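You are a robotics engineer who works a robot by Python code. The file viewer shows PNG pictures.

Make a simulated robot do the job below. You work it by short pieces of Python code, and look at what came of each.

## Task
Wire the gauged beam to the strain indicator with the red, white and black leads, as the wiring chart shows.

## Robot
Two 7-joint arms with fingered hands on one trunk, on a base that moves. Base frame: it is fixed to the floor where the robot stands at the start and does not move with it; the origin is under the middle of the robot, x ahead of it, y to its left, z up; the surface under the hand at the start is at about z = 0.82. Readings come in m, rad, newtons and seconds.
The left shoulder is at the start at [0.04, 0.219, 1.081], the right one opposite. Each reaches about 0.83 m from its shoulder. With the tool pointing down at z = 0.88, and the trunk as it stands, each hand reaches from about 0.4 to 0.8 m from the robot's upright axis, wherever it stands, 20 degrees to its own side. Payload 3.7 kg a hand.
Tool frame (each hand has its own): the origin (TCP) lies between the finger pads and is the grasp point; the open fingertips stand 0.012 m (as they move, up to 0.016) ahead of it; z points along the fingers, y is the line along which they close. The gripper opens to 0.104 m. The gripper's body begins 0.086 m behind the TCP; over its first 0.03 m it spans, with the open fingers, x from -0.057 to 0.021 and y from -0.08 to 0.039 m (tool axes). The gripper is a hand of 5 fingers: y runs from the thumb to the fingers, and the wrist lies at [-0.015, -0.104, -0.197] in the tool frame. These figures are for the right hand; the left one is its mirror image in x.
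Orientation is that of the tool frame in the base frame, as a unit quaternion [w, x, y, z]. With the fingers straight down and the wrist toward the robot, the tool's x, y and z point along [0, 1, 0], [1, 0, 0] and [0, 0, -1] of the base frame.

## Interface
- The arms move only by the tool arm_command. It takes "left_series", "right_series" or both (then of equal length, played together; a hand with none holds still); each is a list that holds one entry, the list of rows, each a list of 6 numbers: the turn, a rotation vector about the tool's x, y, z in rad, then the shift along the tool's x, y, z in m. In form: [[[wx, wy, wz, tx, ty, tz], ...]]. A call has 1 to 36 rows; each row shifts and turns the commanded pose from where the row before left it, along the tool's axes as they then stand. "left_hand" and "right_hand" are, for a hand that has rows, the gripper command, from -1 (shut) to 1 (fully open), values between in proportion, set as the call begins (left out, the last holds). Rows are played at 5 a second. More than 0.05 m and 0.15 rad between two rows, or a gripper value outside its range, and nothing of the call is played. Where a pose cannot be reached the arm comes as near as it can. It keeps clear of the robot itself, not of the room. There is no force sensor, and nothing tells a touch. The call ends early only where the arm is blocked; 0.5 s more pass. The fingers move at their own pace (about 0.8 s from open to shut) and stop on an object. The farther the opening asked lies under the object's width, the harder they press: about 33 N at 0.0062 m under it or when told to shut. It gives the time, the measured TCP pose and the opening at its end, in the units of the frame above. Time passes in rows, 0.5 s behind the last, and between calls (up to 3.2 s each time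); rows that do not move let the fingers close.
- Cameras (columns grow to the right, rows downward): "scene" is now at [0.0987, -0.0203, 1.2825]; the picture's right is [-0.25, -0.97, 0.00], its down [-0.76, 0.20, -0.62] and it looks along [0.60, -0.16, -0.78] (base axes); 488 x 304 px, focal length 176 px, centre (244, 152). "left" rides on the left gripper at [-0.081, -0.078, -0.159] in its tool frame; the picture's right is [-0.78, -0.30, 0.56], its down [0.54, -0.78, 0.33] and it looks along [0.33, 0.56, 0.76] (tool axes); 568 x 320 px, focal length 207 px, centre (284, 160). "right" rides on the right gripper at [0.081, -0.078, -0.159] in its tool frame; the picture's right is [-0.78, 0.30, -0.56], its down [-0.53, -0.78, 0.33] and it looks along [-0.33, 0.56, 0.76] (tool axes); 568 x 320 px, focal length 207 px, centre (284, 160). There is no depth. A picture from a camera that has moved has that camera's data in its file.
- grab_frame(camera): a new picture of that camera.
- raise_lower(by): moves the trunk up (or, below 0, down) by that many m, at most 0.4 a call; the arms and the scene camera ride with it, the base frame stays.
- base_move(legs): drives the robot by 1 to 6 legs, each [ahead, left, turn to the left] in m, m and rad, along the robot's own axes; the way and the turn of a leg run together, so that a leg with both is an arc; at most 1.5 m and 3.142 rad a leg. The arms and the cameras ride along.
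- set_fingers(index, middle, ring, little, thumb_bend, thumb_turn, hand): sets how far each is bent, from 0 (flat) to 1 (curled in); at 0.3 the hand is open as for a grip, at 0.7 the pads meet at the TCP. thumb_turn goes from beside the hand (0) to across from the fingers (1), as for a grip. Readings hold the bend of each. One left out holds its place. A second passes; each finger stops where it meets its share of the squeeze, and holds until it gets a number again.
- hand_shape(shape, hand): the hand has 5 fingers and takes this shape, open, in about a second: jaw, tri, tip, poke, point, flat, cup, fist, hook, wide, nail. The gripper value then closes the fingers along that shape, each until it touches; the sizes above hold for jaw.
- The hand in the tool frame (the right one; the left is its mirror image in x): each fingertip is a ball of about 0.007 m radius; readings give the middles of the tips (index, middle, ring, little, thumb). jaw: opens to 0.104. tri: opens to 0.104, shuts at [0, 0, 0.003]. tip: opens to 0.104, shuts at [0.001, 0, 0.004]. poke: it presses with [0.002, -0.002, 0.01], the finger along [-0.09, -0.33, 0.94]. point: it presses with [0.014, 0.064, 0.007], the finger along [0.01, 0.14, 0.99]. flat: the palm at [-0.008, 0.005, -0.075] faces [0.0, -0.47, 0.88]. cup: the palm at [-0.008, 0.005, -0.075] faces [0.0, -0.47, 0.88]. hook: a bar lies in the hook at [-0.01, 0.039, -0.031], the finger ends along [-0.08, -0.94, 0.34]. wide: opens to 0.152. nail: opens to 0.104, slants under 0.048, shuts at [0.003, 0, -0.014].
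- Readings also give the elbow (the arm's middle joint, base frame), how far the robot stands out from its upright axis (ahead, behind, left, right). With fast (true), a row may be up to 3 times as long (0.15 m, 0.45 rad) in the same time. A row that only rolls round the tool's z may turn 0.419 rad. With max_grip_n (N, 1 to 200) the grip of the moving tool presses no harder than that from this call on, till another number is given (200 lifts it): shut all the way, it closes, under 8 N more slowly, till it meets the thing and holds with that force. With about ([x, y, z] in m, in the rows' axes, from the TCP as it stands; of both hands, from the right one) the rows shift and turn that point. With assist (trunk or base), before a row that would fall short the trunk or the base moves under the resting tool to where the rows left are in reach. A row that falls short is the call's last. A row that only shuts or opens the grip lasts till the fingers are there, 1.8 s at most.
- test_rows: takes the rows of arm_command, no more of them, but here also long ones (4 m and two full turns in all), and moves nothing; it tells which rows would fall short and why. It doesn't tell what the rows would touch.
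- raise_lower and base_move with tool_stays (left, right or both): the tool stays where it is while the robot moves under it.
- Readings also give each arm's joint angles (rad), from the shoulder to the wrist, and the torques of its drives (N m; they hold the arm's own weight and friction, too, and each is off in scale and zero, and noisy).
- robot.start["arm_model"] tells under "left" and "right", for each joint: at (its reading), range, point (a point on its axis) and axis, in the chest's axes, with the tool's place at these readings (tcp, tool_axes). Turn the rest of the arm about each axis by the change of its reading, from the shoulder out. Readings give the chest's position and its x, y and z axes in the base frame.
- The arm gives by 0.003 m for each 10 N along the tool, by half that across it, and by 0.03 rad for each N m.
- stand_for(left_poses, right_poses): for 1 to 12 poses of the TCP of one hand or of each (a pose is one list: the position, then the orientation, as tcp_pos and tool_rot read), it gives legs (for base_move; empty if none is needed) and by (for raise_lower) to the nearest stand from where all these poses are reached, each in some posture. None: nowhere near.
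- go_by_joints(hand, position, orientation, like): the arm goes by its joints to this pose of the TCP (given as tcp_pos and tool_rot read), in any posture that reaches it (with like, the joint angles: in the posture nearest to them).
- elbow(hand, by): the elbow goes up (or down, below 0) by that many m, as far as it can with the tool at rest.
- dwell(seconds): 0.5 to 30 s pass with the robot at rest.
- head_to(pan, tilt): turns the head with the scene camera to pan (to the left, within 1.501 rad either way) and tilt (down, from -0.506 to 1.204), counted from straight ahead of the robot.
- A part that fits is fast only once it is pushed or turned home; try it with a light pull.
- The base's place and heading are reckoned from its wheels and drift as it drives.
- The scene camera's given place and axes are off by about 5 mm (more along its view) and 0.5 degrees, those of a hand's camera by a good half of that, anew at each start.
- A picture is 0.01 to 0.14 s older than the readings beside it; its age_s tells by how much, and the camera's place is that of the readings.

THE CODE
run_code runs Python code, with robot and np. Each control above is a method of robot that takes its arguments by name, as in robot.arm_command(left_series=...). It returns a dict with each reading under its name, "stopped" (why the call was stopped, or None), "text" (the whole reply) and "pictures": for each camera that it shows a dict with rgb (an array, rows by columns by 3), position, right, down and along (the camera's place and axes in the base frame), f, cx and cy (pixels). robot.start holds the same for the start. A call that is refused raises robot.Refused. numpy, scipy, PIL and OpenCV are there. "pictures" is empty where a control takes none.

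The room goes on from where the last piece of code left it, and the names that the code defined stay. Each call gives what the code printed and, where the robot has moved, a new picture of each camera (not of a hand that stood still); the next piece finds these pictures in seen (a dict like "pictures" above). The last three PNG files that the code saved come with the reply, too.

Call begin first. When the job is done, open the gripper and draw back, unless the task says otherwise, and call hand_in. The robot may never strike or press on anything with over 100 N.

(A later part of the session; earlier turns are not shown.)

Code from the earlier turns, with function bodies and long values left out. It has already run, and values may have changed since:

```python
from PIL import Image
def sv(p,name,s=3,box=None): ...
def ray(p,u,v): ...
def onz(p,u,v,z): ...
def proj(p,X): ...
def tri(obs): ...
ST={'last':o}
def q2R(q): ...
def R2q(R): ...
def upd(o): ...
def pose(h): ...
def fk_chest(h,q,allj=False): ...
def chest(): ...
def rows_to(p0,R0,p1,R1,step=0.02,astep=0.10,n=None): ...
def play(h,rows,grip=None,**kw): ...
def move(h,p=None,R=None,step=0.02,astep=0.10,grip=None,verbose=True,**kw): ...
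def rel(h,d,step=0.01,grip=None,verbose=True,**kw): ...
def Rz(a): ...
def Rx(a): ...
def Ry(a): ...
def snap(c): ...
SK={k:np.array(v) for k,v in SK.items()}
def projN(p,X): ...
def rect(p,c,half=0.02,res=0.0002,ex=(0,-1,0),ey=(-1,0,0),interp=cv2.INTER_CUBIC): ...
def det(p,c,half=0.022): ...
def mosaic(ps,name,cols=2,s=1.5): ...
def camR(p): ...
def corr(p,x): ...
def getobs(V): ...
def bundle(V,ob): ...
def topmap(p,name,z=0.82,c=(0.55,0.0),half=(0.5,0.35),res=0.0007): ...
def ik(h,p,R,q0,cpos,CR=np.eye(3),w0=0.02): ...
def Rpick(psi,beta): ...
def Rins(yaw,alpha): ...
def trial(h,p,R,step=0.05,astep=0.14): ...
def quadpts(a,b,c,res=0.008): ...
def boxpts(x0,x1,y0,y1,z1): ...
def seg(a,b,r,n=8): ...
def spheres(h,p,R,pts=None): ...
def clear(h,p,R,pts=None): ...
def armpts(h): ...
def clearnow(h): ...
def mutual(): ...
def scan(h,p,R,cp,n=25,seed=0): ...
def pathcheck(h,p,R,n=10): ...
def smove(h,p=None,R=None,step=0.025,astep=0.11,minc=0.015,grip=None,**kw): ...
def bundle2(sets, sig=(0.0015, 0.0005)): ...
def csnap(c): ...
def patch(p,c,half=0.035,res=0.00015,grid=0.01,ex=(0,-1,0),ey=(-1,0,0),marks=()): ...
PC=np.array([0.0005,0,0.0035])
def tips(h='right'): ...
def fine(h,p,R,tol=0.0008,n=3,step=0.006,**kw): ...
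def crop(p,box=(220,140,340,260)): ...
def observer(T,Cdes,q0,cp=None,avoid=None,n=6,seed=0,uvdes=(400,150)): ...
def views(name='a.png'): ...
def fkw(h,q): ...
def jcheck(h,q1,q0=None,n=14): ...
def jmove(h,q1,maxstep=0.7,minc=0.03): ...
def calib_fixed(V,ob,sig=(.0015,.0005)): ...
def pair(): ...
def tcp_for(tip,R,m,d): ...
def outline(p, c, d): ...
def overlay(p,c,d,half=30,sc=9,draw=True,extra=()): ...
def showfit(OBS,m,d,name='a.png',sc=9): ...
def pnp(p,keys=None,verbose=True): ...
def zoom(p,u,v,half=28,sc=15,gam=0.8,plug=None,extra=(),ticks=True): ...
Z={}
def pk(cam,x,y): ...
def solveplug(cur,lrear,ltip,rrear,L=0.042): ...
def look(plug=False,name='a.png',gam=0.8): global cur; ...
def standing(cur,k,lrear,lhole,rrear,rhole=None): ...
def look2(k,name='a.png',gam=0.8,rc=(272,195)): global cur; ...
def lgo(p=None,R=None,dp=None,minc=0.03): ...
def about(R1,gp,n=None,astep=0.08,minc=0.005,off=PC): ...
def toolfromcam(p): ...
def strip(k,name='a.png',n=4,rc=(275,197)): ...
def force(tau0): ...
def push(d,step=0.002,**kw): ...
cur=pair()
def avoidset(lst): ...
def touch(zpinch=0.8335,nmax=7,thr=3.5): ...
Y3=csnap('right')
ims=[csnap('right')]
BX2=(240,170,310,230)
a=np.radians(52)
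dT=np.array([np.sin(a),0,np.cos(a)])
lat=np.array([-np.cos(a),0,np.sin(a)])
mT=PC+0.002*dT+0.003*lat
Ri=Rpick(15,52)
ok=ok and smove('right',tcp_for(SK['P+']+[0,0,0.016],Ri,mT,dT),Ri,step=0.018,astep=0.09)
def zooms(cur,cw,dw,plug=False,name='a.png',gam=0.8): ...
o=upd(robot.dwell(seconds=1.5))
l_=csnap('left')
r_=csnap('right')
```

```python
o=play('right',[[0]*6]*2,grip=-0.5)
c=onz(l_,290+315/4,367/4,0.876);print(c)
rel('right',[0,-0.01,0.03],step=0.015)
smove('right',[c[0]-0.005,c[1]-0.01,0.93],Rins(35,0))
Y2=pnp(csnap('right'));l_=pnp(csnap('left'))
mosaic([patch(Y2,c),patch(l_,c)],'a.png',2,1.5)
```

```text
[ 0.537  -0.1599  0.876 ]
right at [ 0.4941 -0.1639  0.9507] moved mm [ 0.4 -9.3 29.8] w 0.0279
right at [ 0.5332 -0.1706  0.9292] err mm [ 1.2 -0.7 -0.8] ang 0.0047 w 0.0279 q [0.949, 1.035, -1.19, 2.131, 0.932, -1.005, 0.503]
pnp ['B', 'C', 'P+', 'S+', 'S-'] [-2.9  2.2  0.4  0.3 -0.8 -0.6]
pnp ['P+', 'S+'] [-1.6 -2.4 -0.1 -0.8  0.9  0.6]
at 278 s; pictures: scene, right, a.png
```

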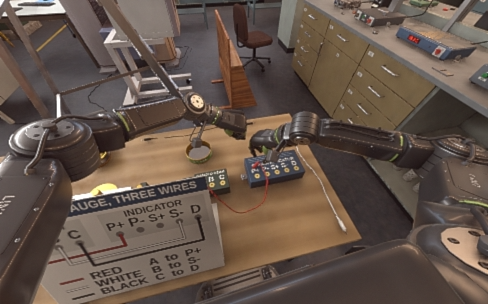

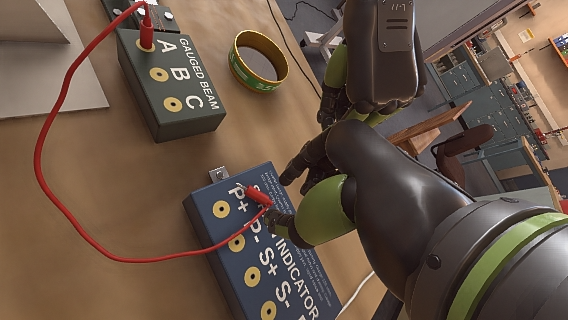

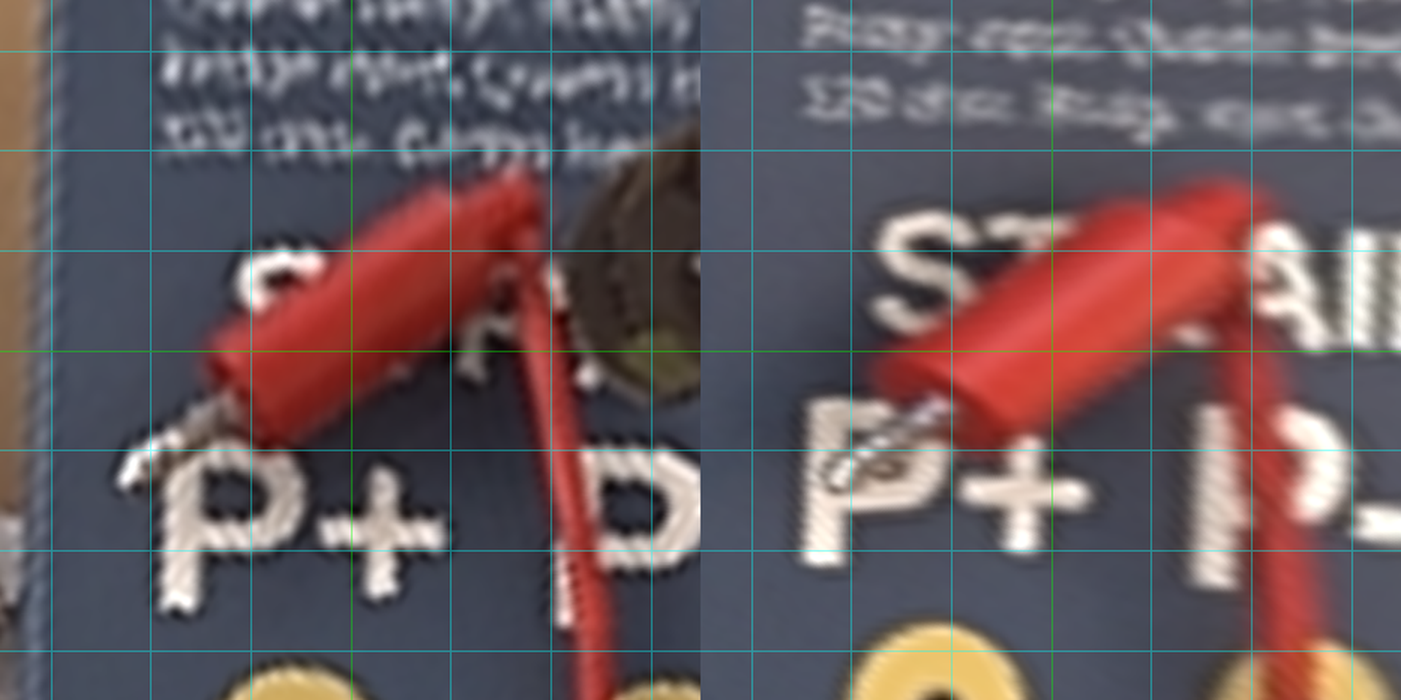

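```python
def servo(target,step=0.004,keys=None):
    r_=pnp(csnap('right'),keys,verbose=False);p,R=toolfromcam(r_);d=np.array(target)-(p+R@PC)
    rel('right',d,step=step,verbose=False)
    r_=pnp(csnap('right'),keys);p,R=toolfromcam(r_);print('pinch by camera',p+R@PC,'err',np.round((p+R@PC-target)*1000,1),'reading',pose('right')[0]+pose('right')[1]@PC);return r_
pd=np.array([np.cos(np.radians(126)),np.sin(np.radians(126)),0]);G=np.array([0.5407,-0.16,0.876])+0.002*pd
move('right',G-Rins(36,0)@PC+[0,0,0.02],Rins(36,0),step=0.012,grip=-0.56)
servo(G+[0,0,0.005])
tau0=np.array(ST['last']['right_joint torques'])
for i in range(6):
    rel('right',[0,0,-0.0015],verbose=False);F=force(tau0);r_=pnp(csnap('right'),verbose=False);p,R=toolfromcam(r_);print(i,p+R@PC,np.round(F,1))
    if F[2]<-3.5: break
l_=csnap('left')
mosaic([zoom(r_,278,197,35,12)[0],zoom(l_,*proj(l_,G),35,12)[0]],'a.png',2,1)
```

```text
right at [ 0.5368 -0.1584  0.9014] err mm [-3.   0.4  1.9] ang 0.006 w 0.0203 q [0.908, 0.976, -1.216, 2.073, 0.86, -0.979, 0.504]
pnp ['B', 'C', 'P+', 'S+'] [-0.3  0.6  1.5  0.8  0.3 -1.2]
pinch by camera [ 0.5398 -0.1592  0.8798] err [ 0.3 -0.8 -1.2] reading [ 0.5399 -0.1584  0.8797]
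0 [ 0.5401 -0.1583  0.879 ] [-0.8 -0.9 -2.9]
1 [ 0.54   -0.1585  0.8786] [ 0.2  0.7 -4.4]
at 282 s; pictures: scene, right, a.png
```

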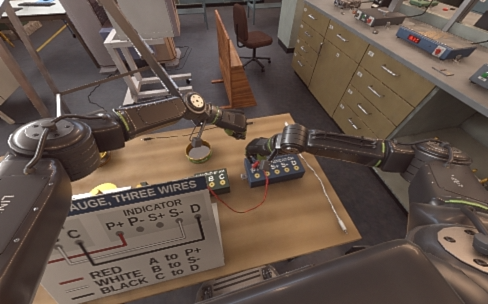

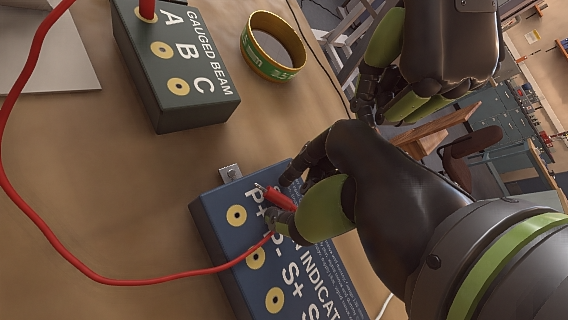

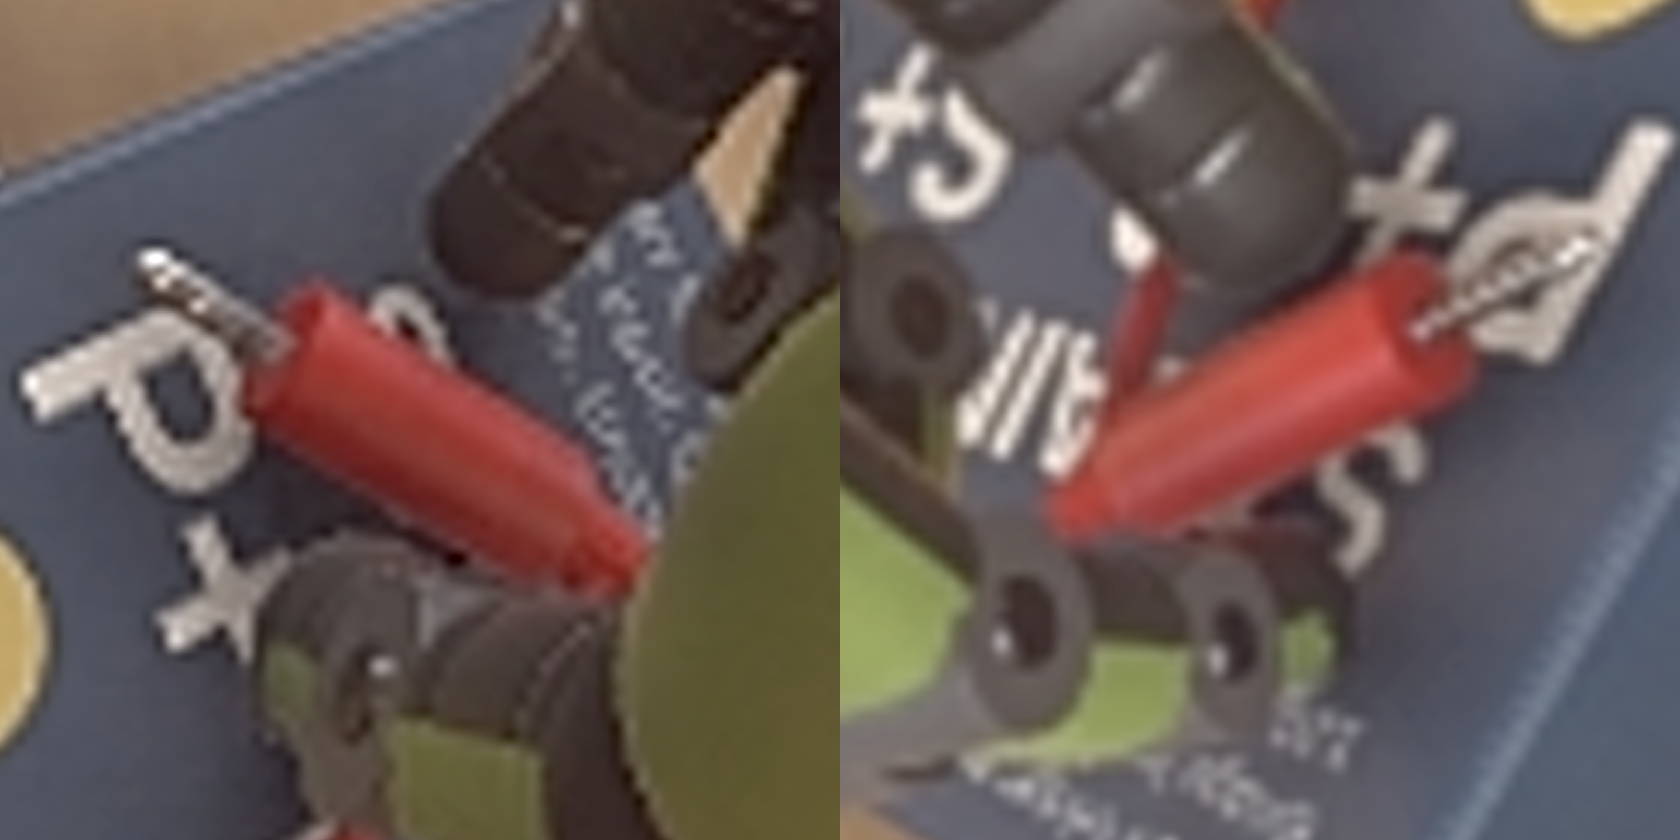

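```python
rel('right',[-0.005,-0.01,0.04],step=0.012)
o=upd(robot.hand_shape(shape='nail',hand='right'))
o=play('right',[[0]*6]*4,grip=-0.56);print(o['right_grip_width'],o['right_fingertips'])
PCt=PC.copy();PC=np.array([0.003,0,-0.0145])
rel('right',G+[0,0,0.016]-(pose('right')[0]+pose('right')[1]@PC),step=0.012)
servo(G+[0,0,0.005])
tau0=np.array(ST['last']['right_joint torques'])
for i in range(8):
    rel('right',[0,0,-0.0015],verbose=False);F=force(tau0);r_=pnp(csnap('right'),verbose=False);p,R=toolfromcam(r_);print(i,p+R@PC,np.round(F,1),ST['last']['right_fingertips'][0],ST['last']['right_fingertips'][4])
    if F[2]<-3.5: break
l_=csnap('left')
mosaic([zoom(r_,285,195,35,12)[0],zoom(l_,*proj(l_,G),35,12)[0]],'a.png',2,1)
```

```text
right at [ 0.5353 -0.1699  0.9199] moved mm [ -5.2 -10.6  37.4] w 0.0213
0.0231 [[0.0029, 0.0187, -0.0142], [-0.0092, -0.0045, -0.0467], [-0.0249, -0.0072, -0.0554], [-0.0362, -0.0079, -0.0607], [0.0014, -0.0186, -0.0145]]
right at [ 0.5411 -0.1586  0.8772] moved mm [  5.6  11.2 -42.6] w 0.0231
pnp ['B', 'C', 'P+', 'S+'] [-0.3  0.4  1.5  0.7  1.1 -0.3]
pinch by camera [ 0.54   -0.1588  0.8815] err [ 0.5 -0.4  0.5] reading [ 0.5399 -0.1589  0.881 ]
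0 [ 0.5395 -0.1593  0.8795] [-0.2  0.1  0. ] [0.0029, 0.0187, -0.0142] [0.0014, -0.0186, -0.0145]
1 [ 0.5396 -0.159   0.8783] [ 0.6  0.5 -0.9] [0.0029, 0.0187, -0.0142] [0.0014, -0.0186, -0.0145]
2 [ 0.5395 -0.1589  0.8773] [-0.9  0.3 -1. ] [0.0039, 0.0182, -0.0137] [0.0014, -0.0186, -0.0145]
3 [ 0.5394 -0.1589  0.8772] [-0.7 -1.2 -2.9] [0.0039, 0.0182, -0.0137] [0.0014, -0.0186, -0.0145]
4 [ 0.5399 -0.1587  0.8775] [ 0.6 -0.8 -7.1] [0.0039, 0.0182, -0.0137] [0.0014, -0.0186, -0.0145]
at 292 s; pictures: scene, right, a.png
```

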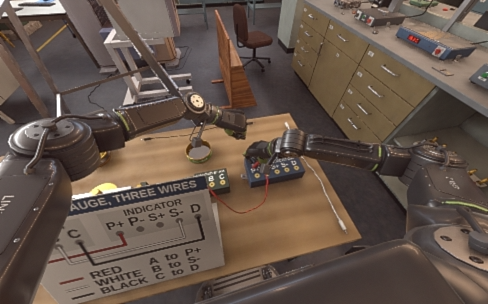

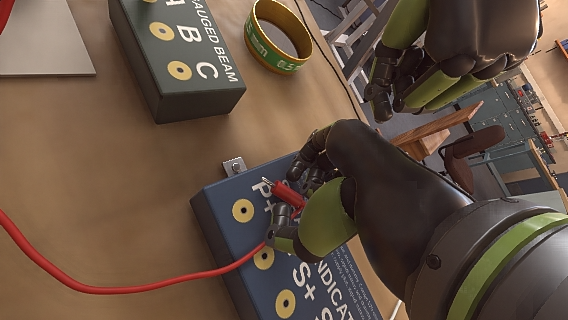

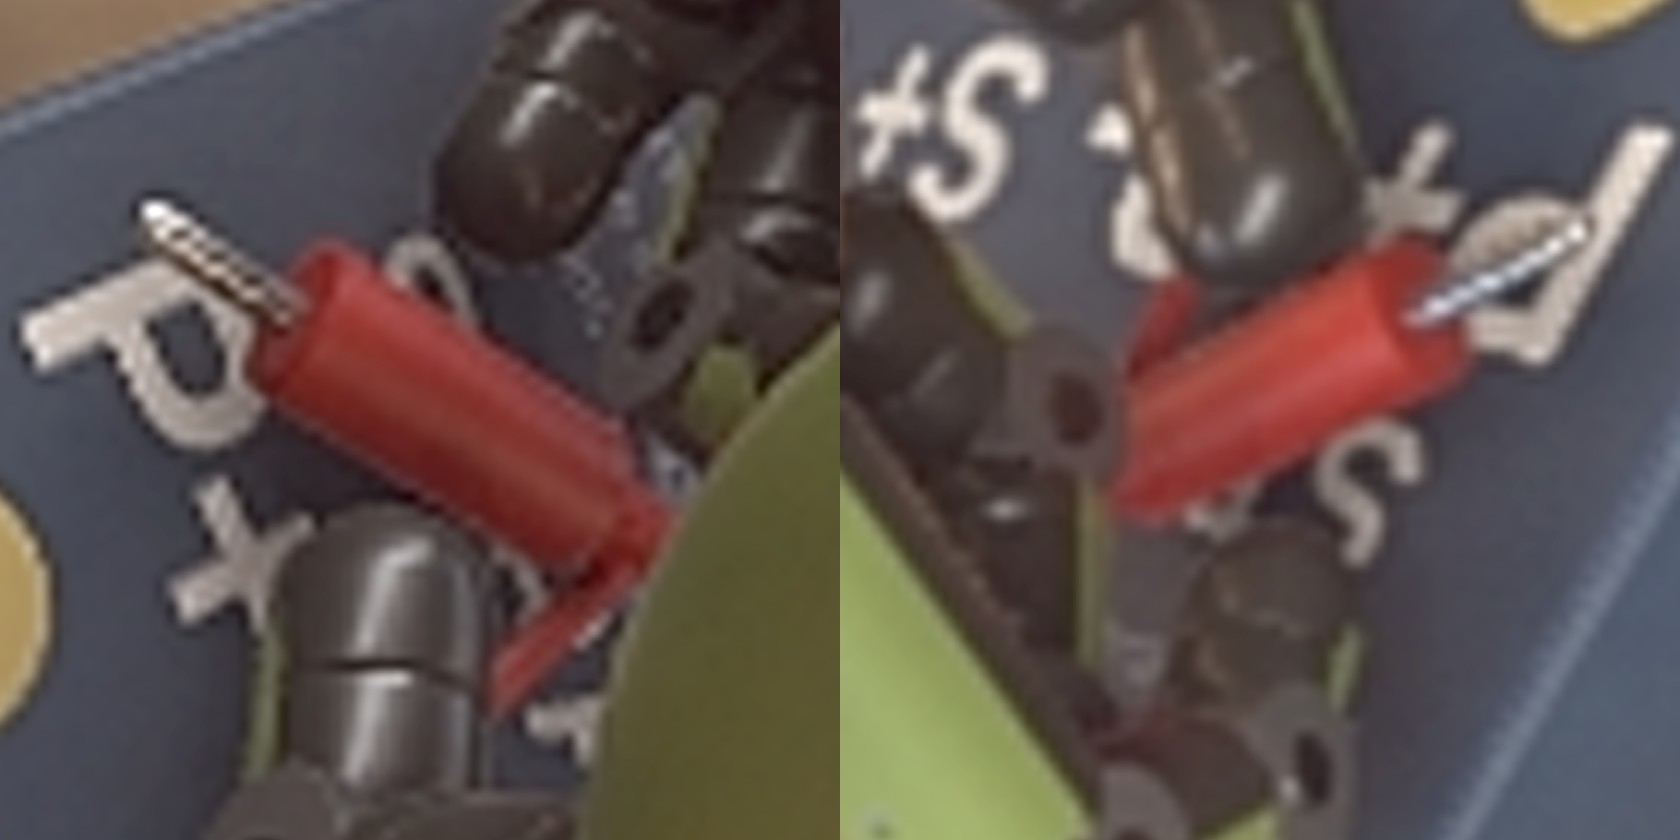

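```python
rel('right',[0,0,0.0013],verbose=False)
IM=[];
def shot(rc=(285,195),w=None):
    r_=csnap('right');l_=csnap('left');p,R=pose('right');IM.append((zoom(r_,*rc,32,7)[0],zoom(l_,*proj(l_,p+R@PC),32,7)[0],r_,l_))
    o=ST['last'];print('t',o['time'],'w',o['right_grip_width'],o['right_fingertips'][0],o['right_fingertips'][4])
def shots(n=4,name='a.png'): mosaic([a[0] for a in IM[-n:]]+[a[1] for a in IM[-n:]],name,len(IM[-n:]),1)
shot()
o=play('right',[[0]*6]*8,grip=-1,max_grip_n=5);shot()
o=play('right',[[0]*6]*8,grip=-1);shot()
rel('right',[0,0,0.010],step=0.005);shot();shots()
```

```text
t 292.5 w 0.0223 [0.0019, 0.0177, -0.0136] [0.0029, -0.0192, -0.015]
t 294.4 w 0.009 [0.004, 0.0092, -0.0147] [0.0034, -0.0133, -0.0163]
t 296.1 w 0.0087 [0.004, 0.0092, -0.0147] [0.0034, -0.0133, -0.0163]
right at [ 0.5404 -0.1623  0.8695] moved mm [-0.8 -1.2  6.9] w 0.0082
t 297.1 w 0.0082 [0.0034, 0.0104, -0.0138] [0.0034, -0.0124, -0.0147]
at 297 s; pictures: scene, right, a.png
```

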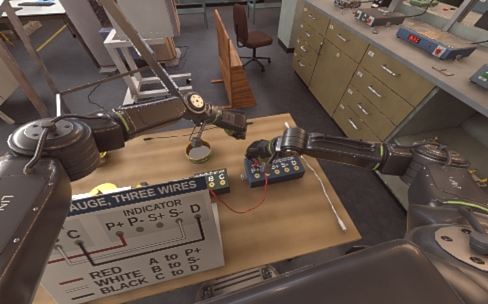

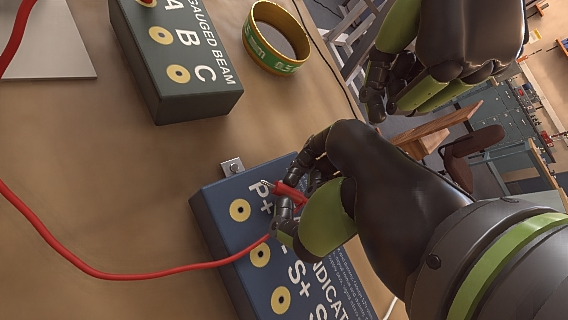

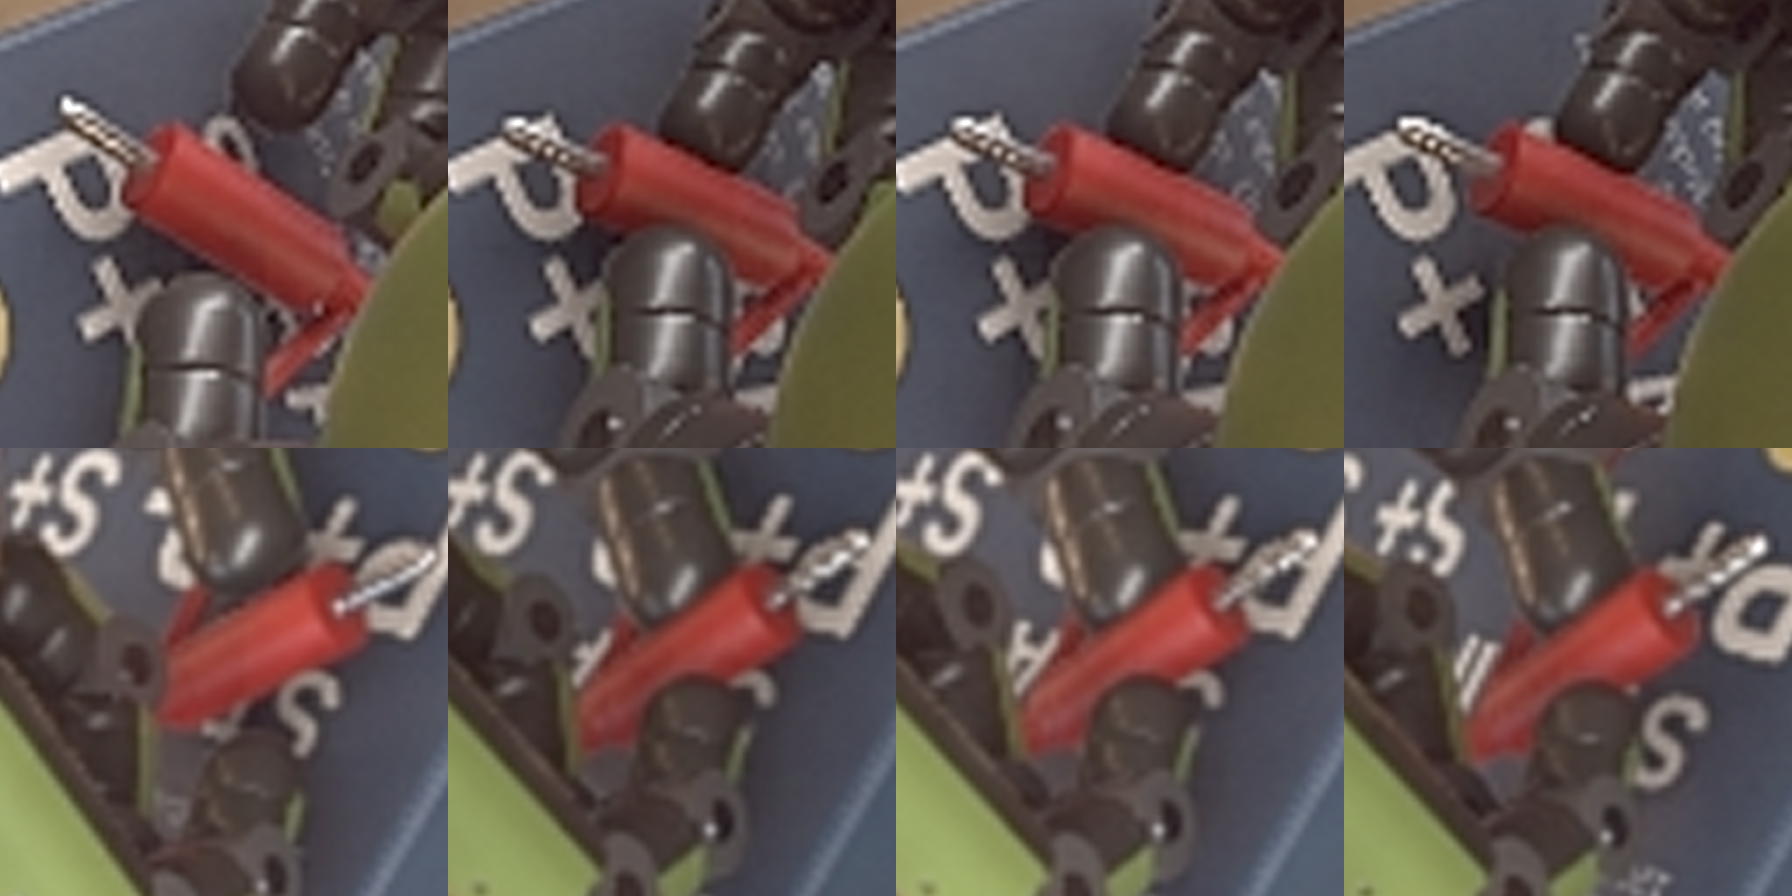

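```python
def big(center=None,name='a.png',gam=0.8,plug=None,new=True):
    global cur
    if new: cur=pair();cur['l']=pnp(cur['l']);cur['r']=pnp(cur['r'])
    p,R=cur['pose'];c=p+R@PC if center is None else center
    a,Z['l']=zoom(cur['l'],*proj(cur['l'],c),half=30,sc=15,gam=gam,extra=SK.values(),plug=plug)
    b,Z['r']=zoom(cur['r'],*proj(cur['r'],c),half=30,sc=15,gam=gam,extra=SK.values(),plug=plug)
    Image.fromarray(np.hstack([a,b])).save(name)
big()
```

```text
pnp ['P+'] [-1.9 -2.   0.  -0.8  0.8  0.9]
pnp ['B', 'C', 'P+', 'S+'] [-2.1 -0.3  0.4 -0.6  1.   0.2]
at 297 s; pictures: a.png
```

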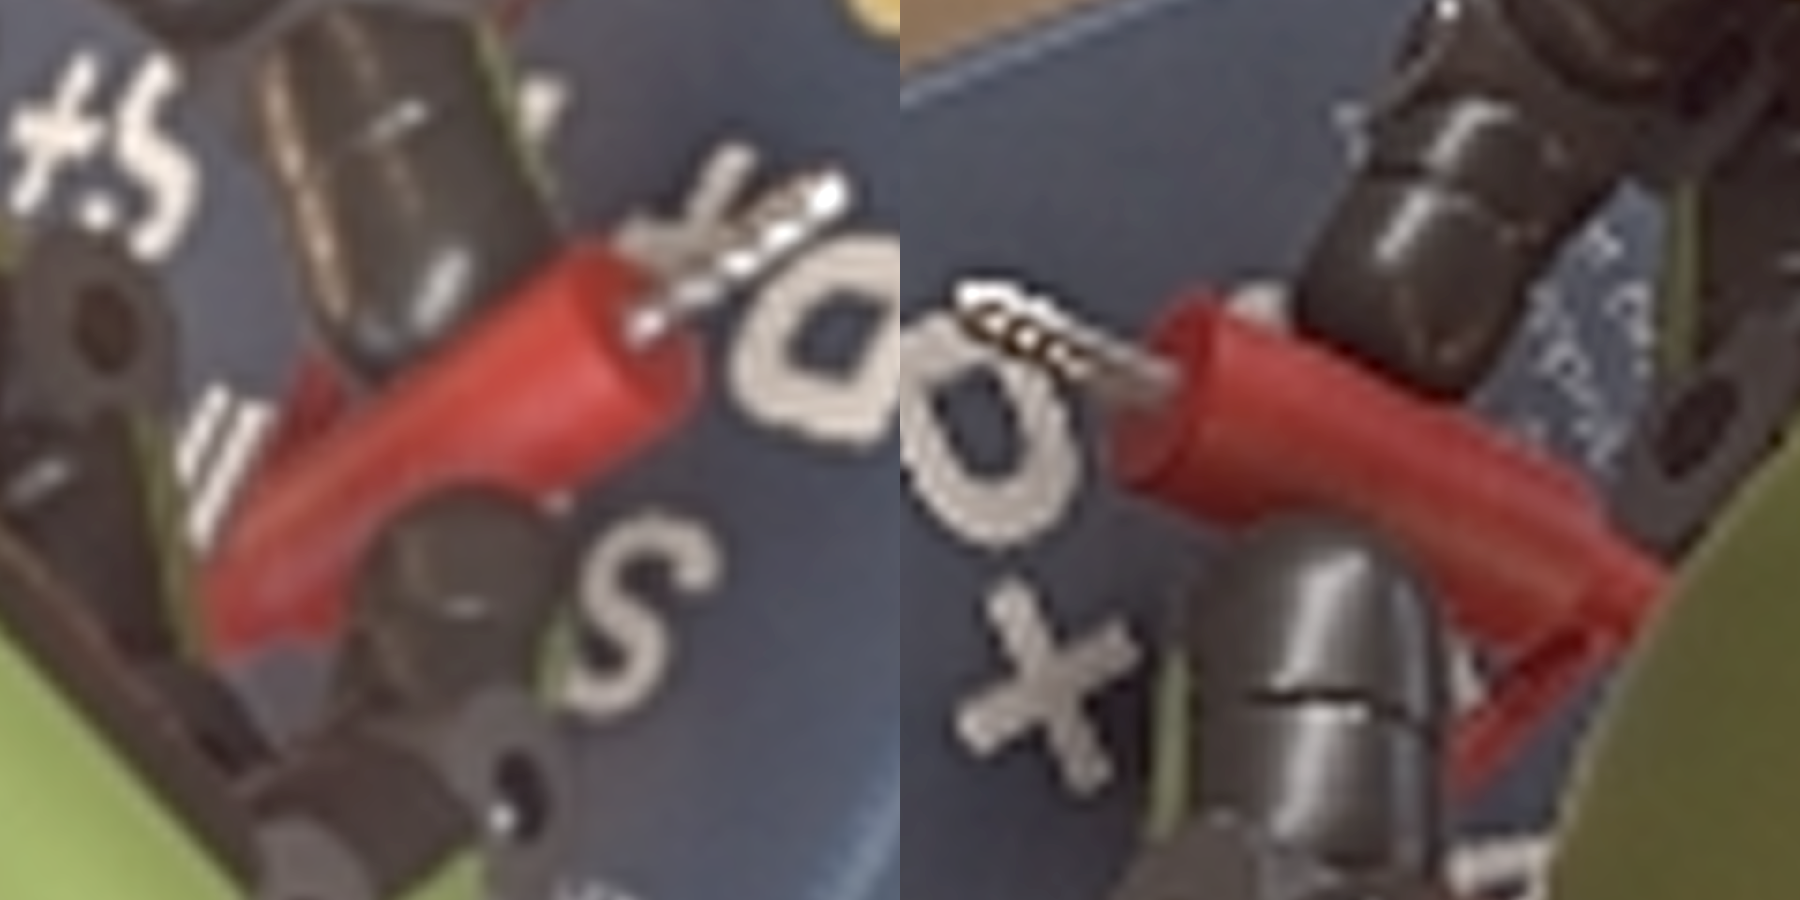

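```python
def two(ltip,lfront,rtip,rfront):
    T,e1=tri([(cur['l'],*pk('l',*ltip)),(cur['r'],*pk('r',*rtip))]);Fc,e2=tri([(cur['l'],*pk('l',*lfront)),(cur['r'],*pk('r',*rfront))])
    d=T-Fc;L=np.linalg.norm(d);d/=L;p,R=toolfromcam(cur['r'])
    print('tip',T,e1,'front',Fc,e2,'L',round(L,4),'dir',d);c=Fc-0.014*d
    print('tool: centre',R.T@(c-p),'dir',R.T@d,'pinch',np.mean([ST['last']['right_fingertips'][i] for i in (0,4)],0));return c,d,T
cw,dw,T=two((838,180),(632,327),(958,292),(1165,388))
big(plug=(cw,dw),new=False)
```

```text
tip [ 0.5199 -0.1407  0.8831] [array([-0., -0.]), array([0., 0.])] front [ 0.5294 -0.1509  0.8829] [array([-0., -0.]), array([0., 0.])] L 0.0139 dir [-0.6833  0.7301  0.0121]
tool: centre [ 0.0022 -0.0011 -0.0138] dir [ 0.9915 -0.1295 -0.0114] pinch [ 0.0034 -0.001  -0.0142]
at 297 s; pictures: a.png
```

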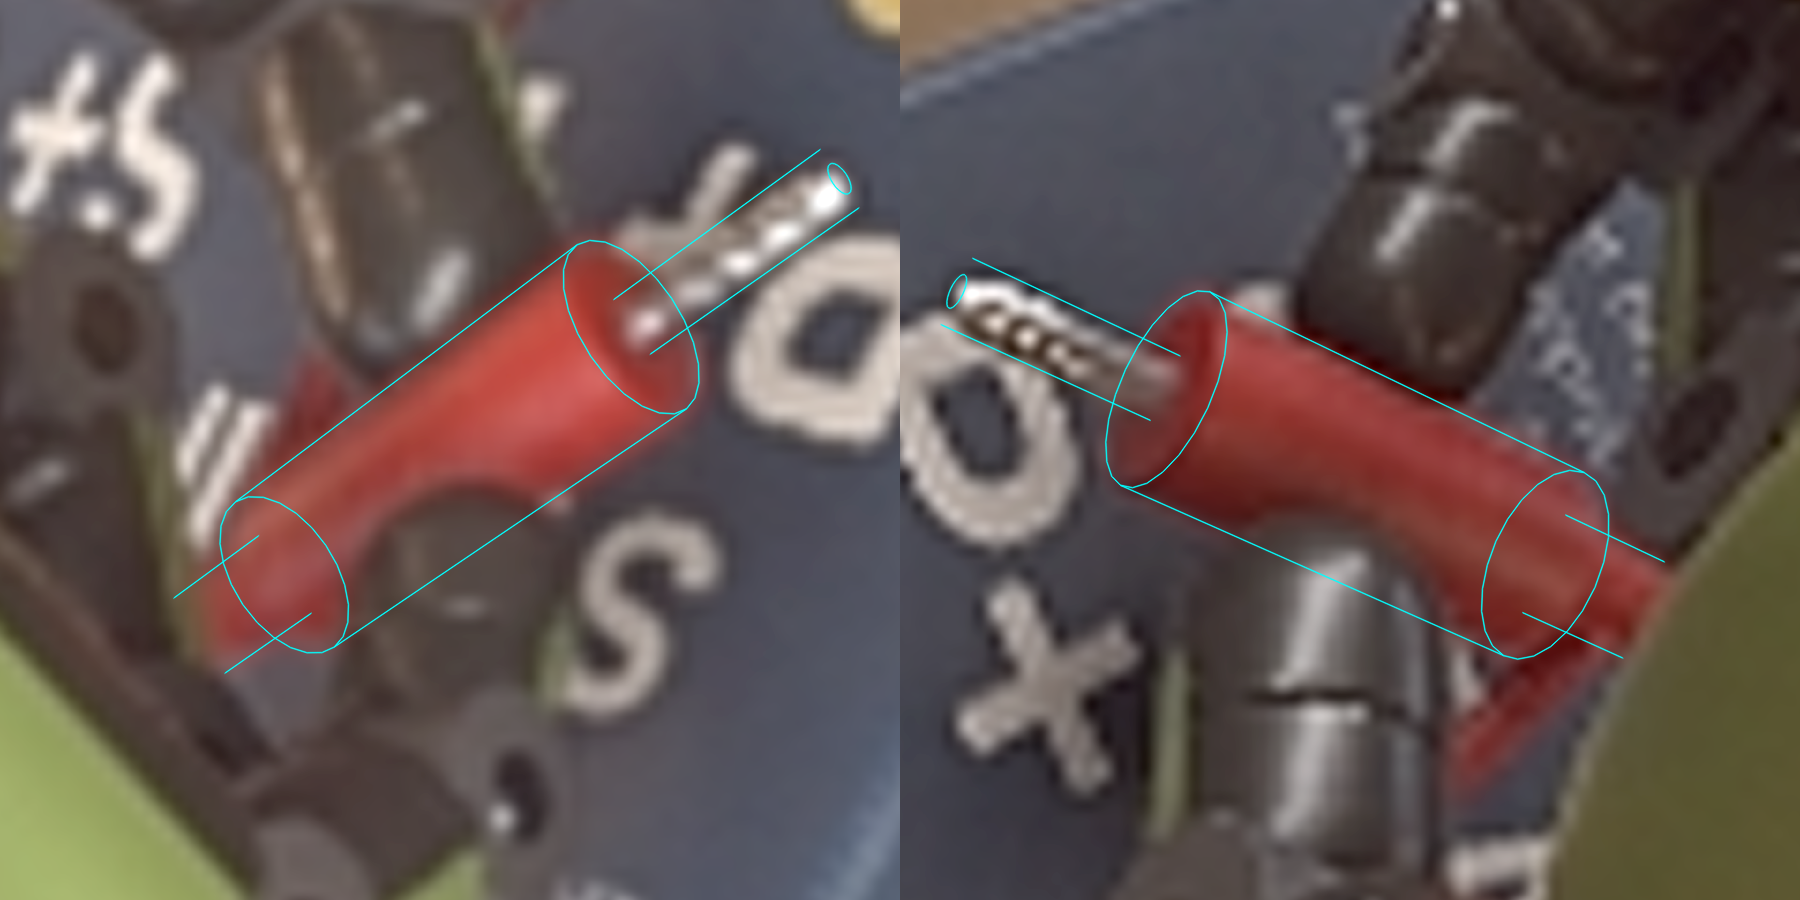

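```python
p,R=toolfromcam(cur['r']);mT,dT=R.T@(cw-p),R.T@dw
o=play('right',[[0]*6]*2,grip=-1,max_grip_n=7)
def to(gp,R,**kw): return smove('right',np.array(gp)-R@PC,R,**kw)
to([0.53,-0.17,0.935],Rins(50,0),step=0.015,astep=0.1);shot()
to([0.505,-0.165,0.95],Rins(125,0),step=0.015,astep=0.12);shot()
to([0.50,-0.16,0.94],Rpick(40,35),step=0.015,astep=0.1);shot()
shots();mosaic([IM[-1][2],IM[-1][3]],'b.png',2,1.6)
```

```text
right at [ 0.533  -0.172   0.9204] err mm [ 0.7 -0.1 -0.1] ang 0.0075 w 0.0068 q [0.995, 1.052, -1.239, 2.032, 1.192, -0.881, 0.079]
t 299.2 w 0.0068 [0.0047, 0.0089, -0.0138] [0.0029, -0.0133, -0.0159]
right at [ 0.5064 -0.1636  0.9365] err mm [-1.1 -0.3  1. ] ang 0.0066 w 0.0068 q [1.148, 0.792, -1.255, 1.63, 1.911, -1.489, -1.419]
t 301.7 w 0.0068 [0.0047, 0.0089, -0.0138] [0.0029, -0.0133, -0.0159]
right at [ 0.5097 -0.1522  0.9323] err mm [1.4 0.9 2.5] ang 0.001 w 0.0068 q [0.843, 1.052, -1.07, 1.904, 1.929, -1.021, -1.937]
t 303.6 w 0.0068 [0.0047, 0.0089, -0.0138] [0.0029, -0.0133, -0.0159]
at 304 s; pictures: scene, right, a.png, b.png
```

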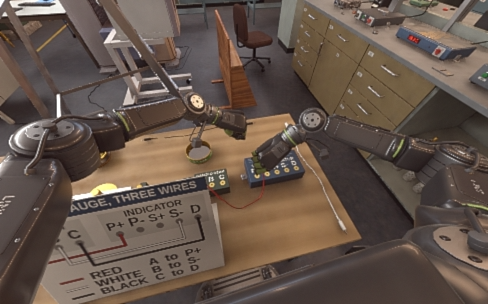

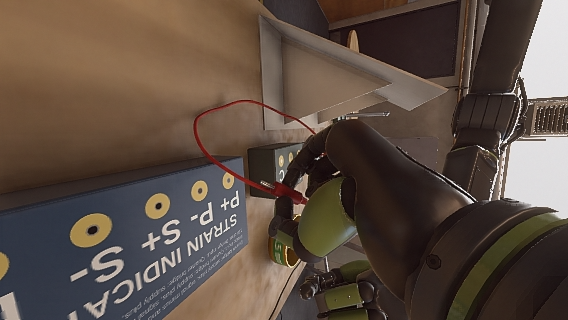

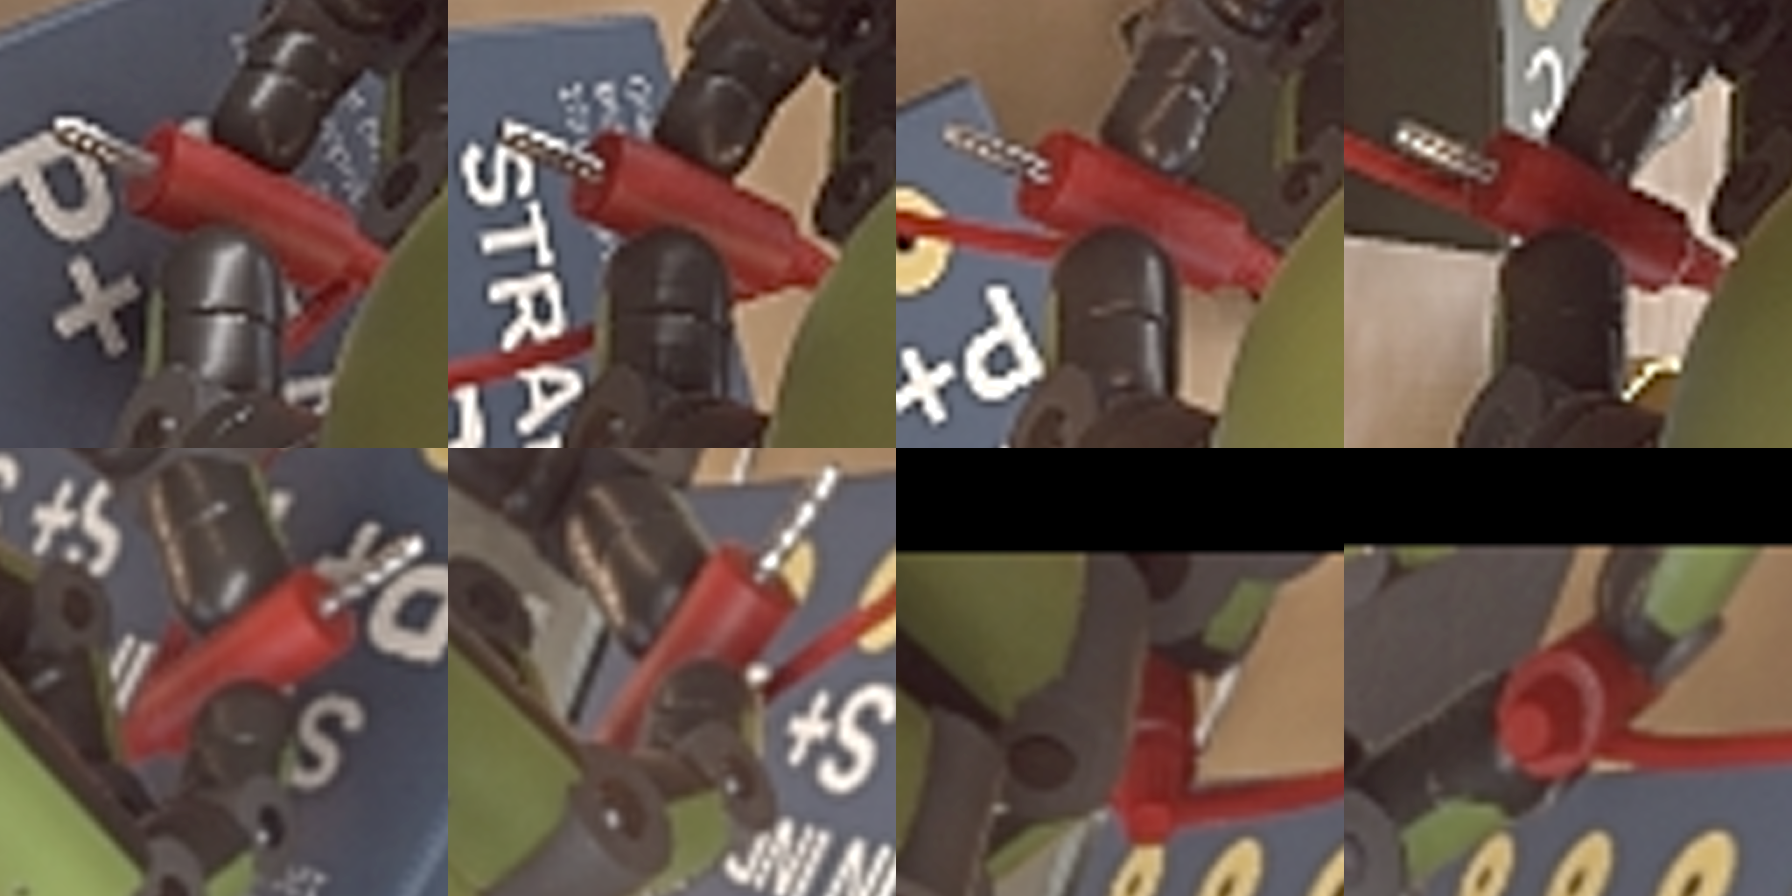

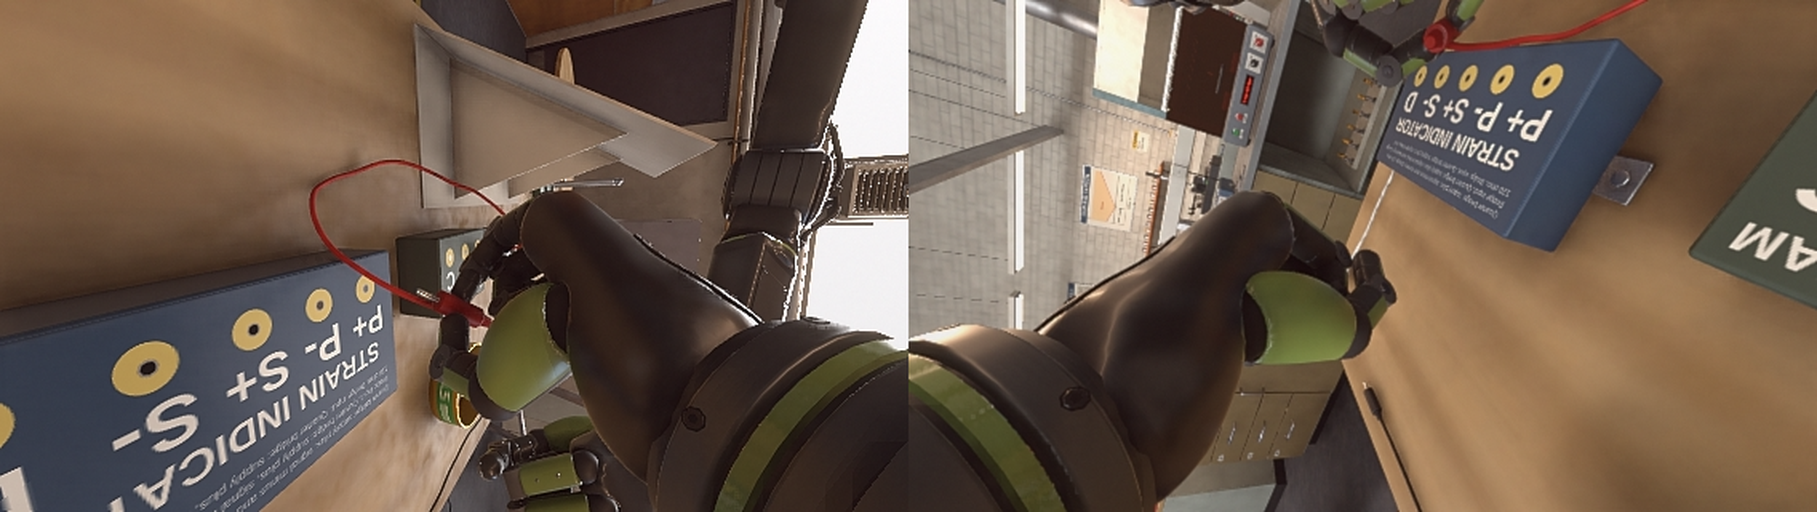

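```python
Ri=Rpick(42,68)
tip=SK['P+']+[0.004,0.003,0.015]
print(Ri@dT)
smove('right',tcp_for(tip,Ri,mT,dT),Ri,step=0.012,astep=0.07,minc=0.004);shot()
p,R=pose('right');big(p+R@(mT+0.014*dT));mosaic([cur['r'],cur['l']],'b.png',2,1.6)
```

```text
[-0.1973 -0.3519 -0.915 ]
right at [ 0.5156 -0.1331  0.9056] err mm [-1.5 -1.5 -2.2] ang 0.0096 w 0.0068 q [0.379, 1.033, -0.833, 1.827, 2.334, -0.749, -2.892]
   near: {'ind': (0.018, 0), 'table': (0.044, 0)}
t 305.9 w 0.0068 [0.0047, 0.0089, -0.0138] [0.0029, -0.0133, -0.0159]
pnp ['P+'] [-1.2 -2.  -0.4 -0.9  0.4  0.7]
pnp: no sockets
at 306 s; pictures: scene, right, a.png, b.png
```

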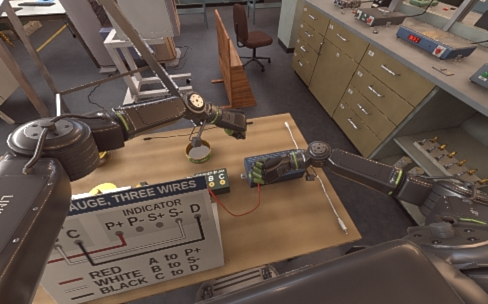

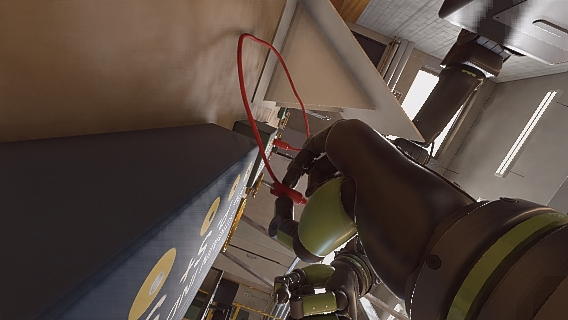

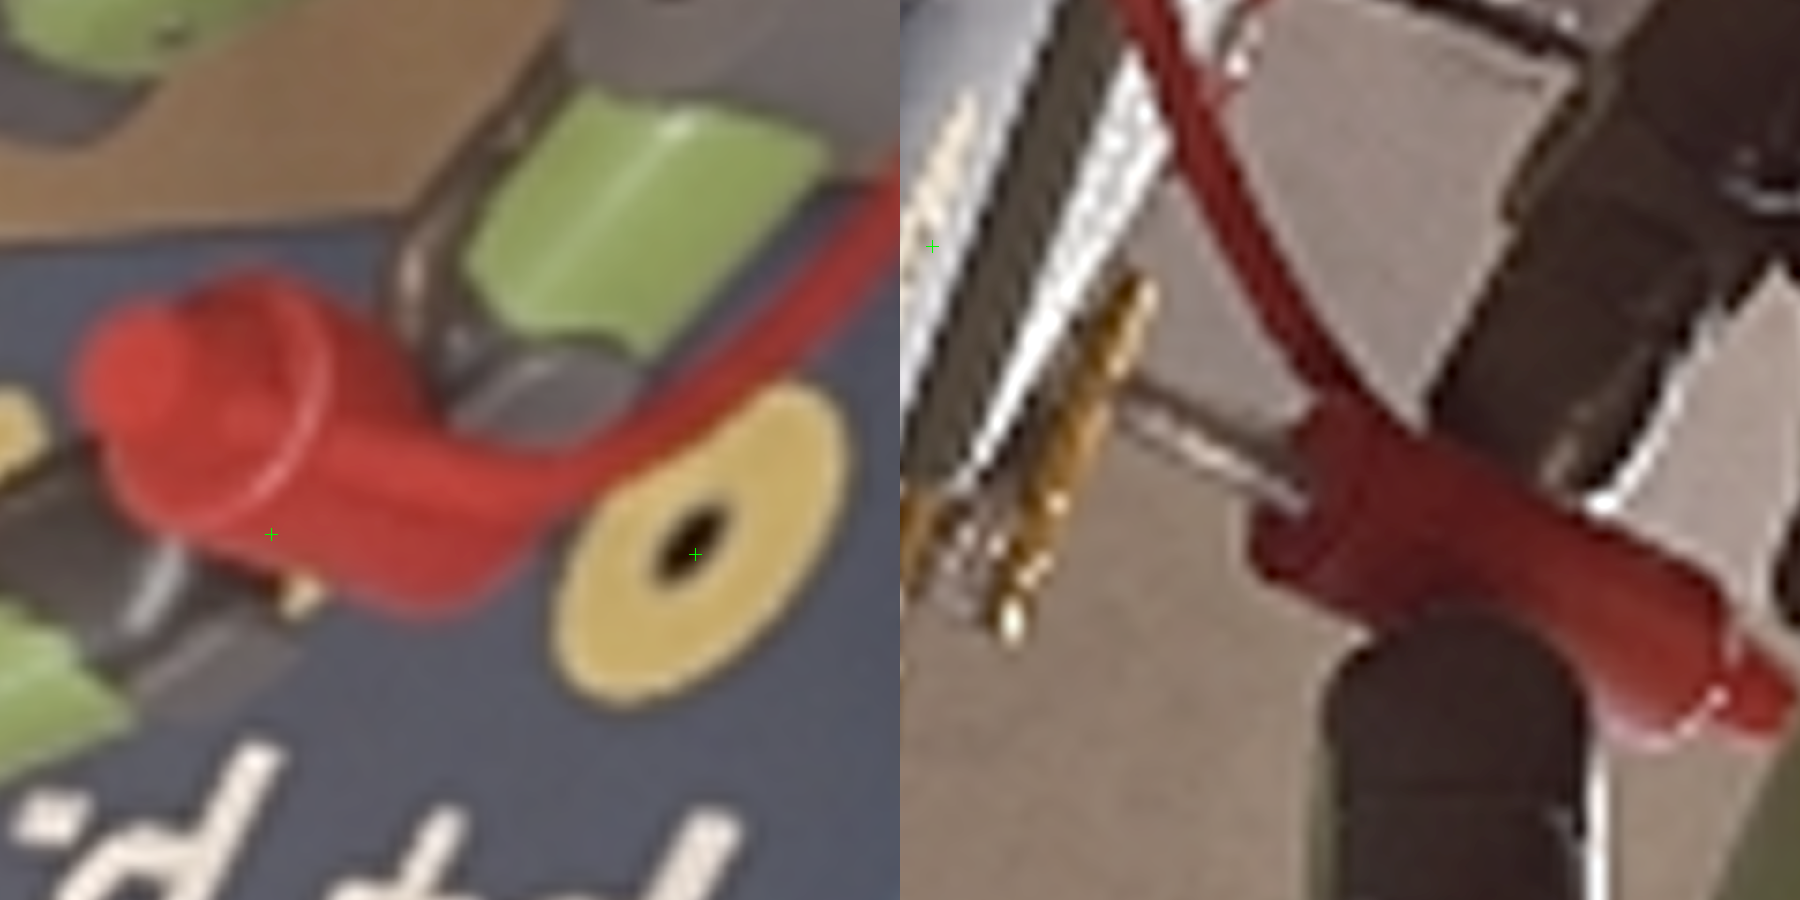

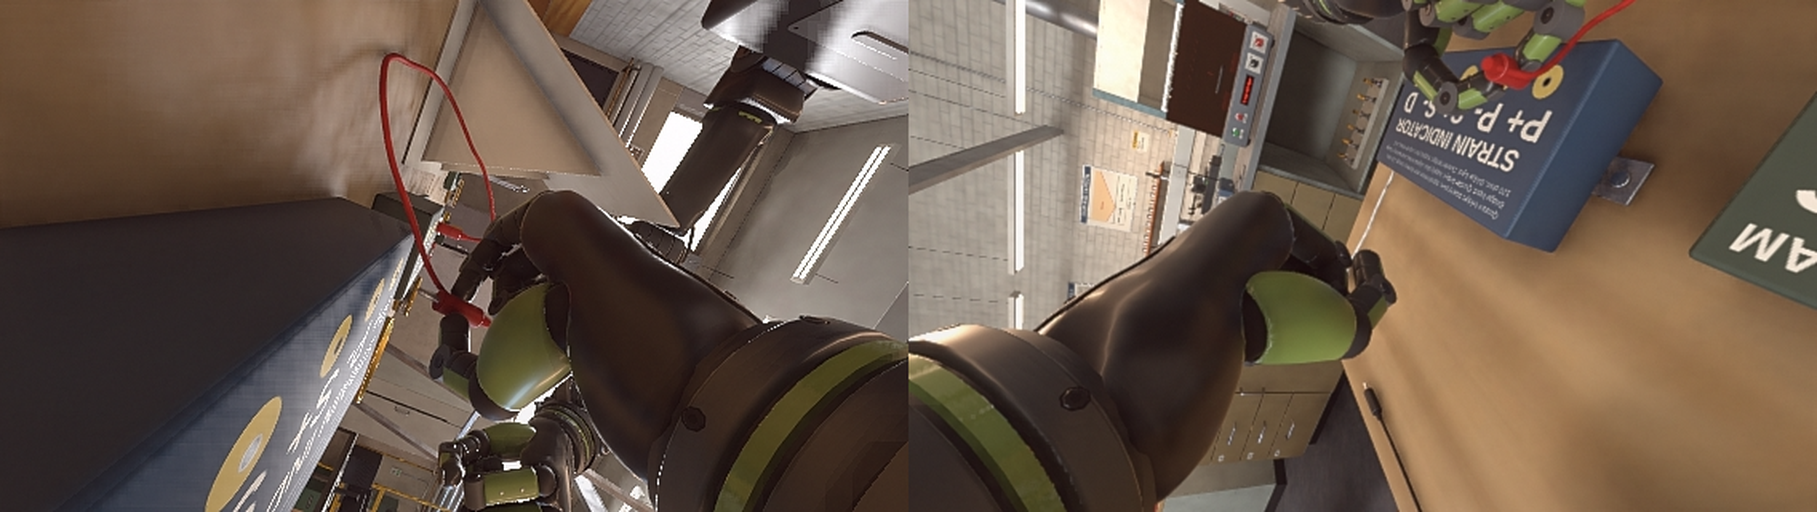

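```python
p,R=cur['pose'];big(p+R@(mT+0.02*dT),plug=(p+R@mT,R@dT),new=False,gam=0.7)
print(p+R@(mT+0.028*dT)-SK['P+'])
r_=cur['r'];im,zz=zoom(r_,215,215,half=70,sc=7,extra=SK.values(),gam=0.9);Image.fromarray(im).save('b.png')
```

```text
[0.0024 0.0018 0.0126]
at 306 s; pictures: a.png, b.png
```

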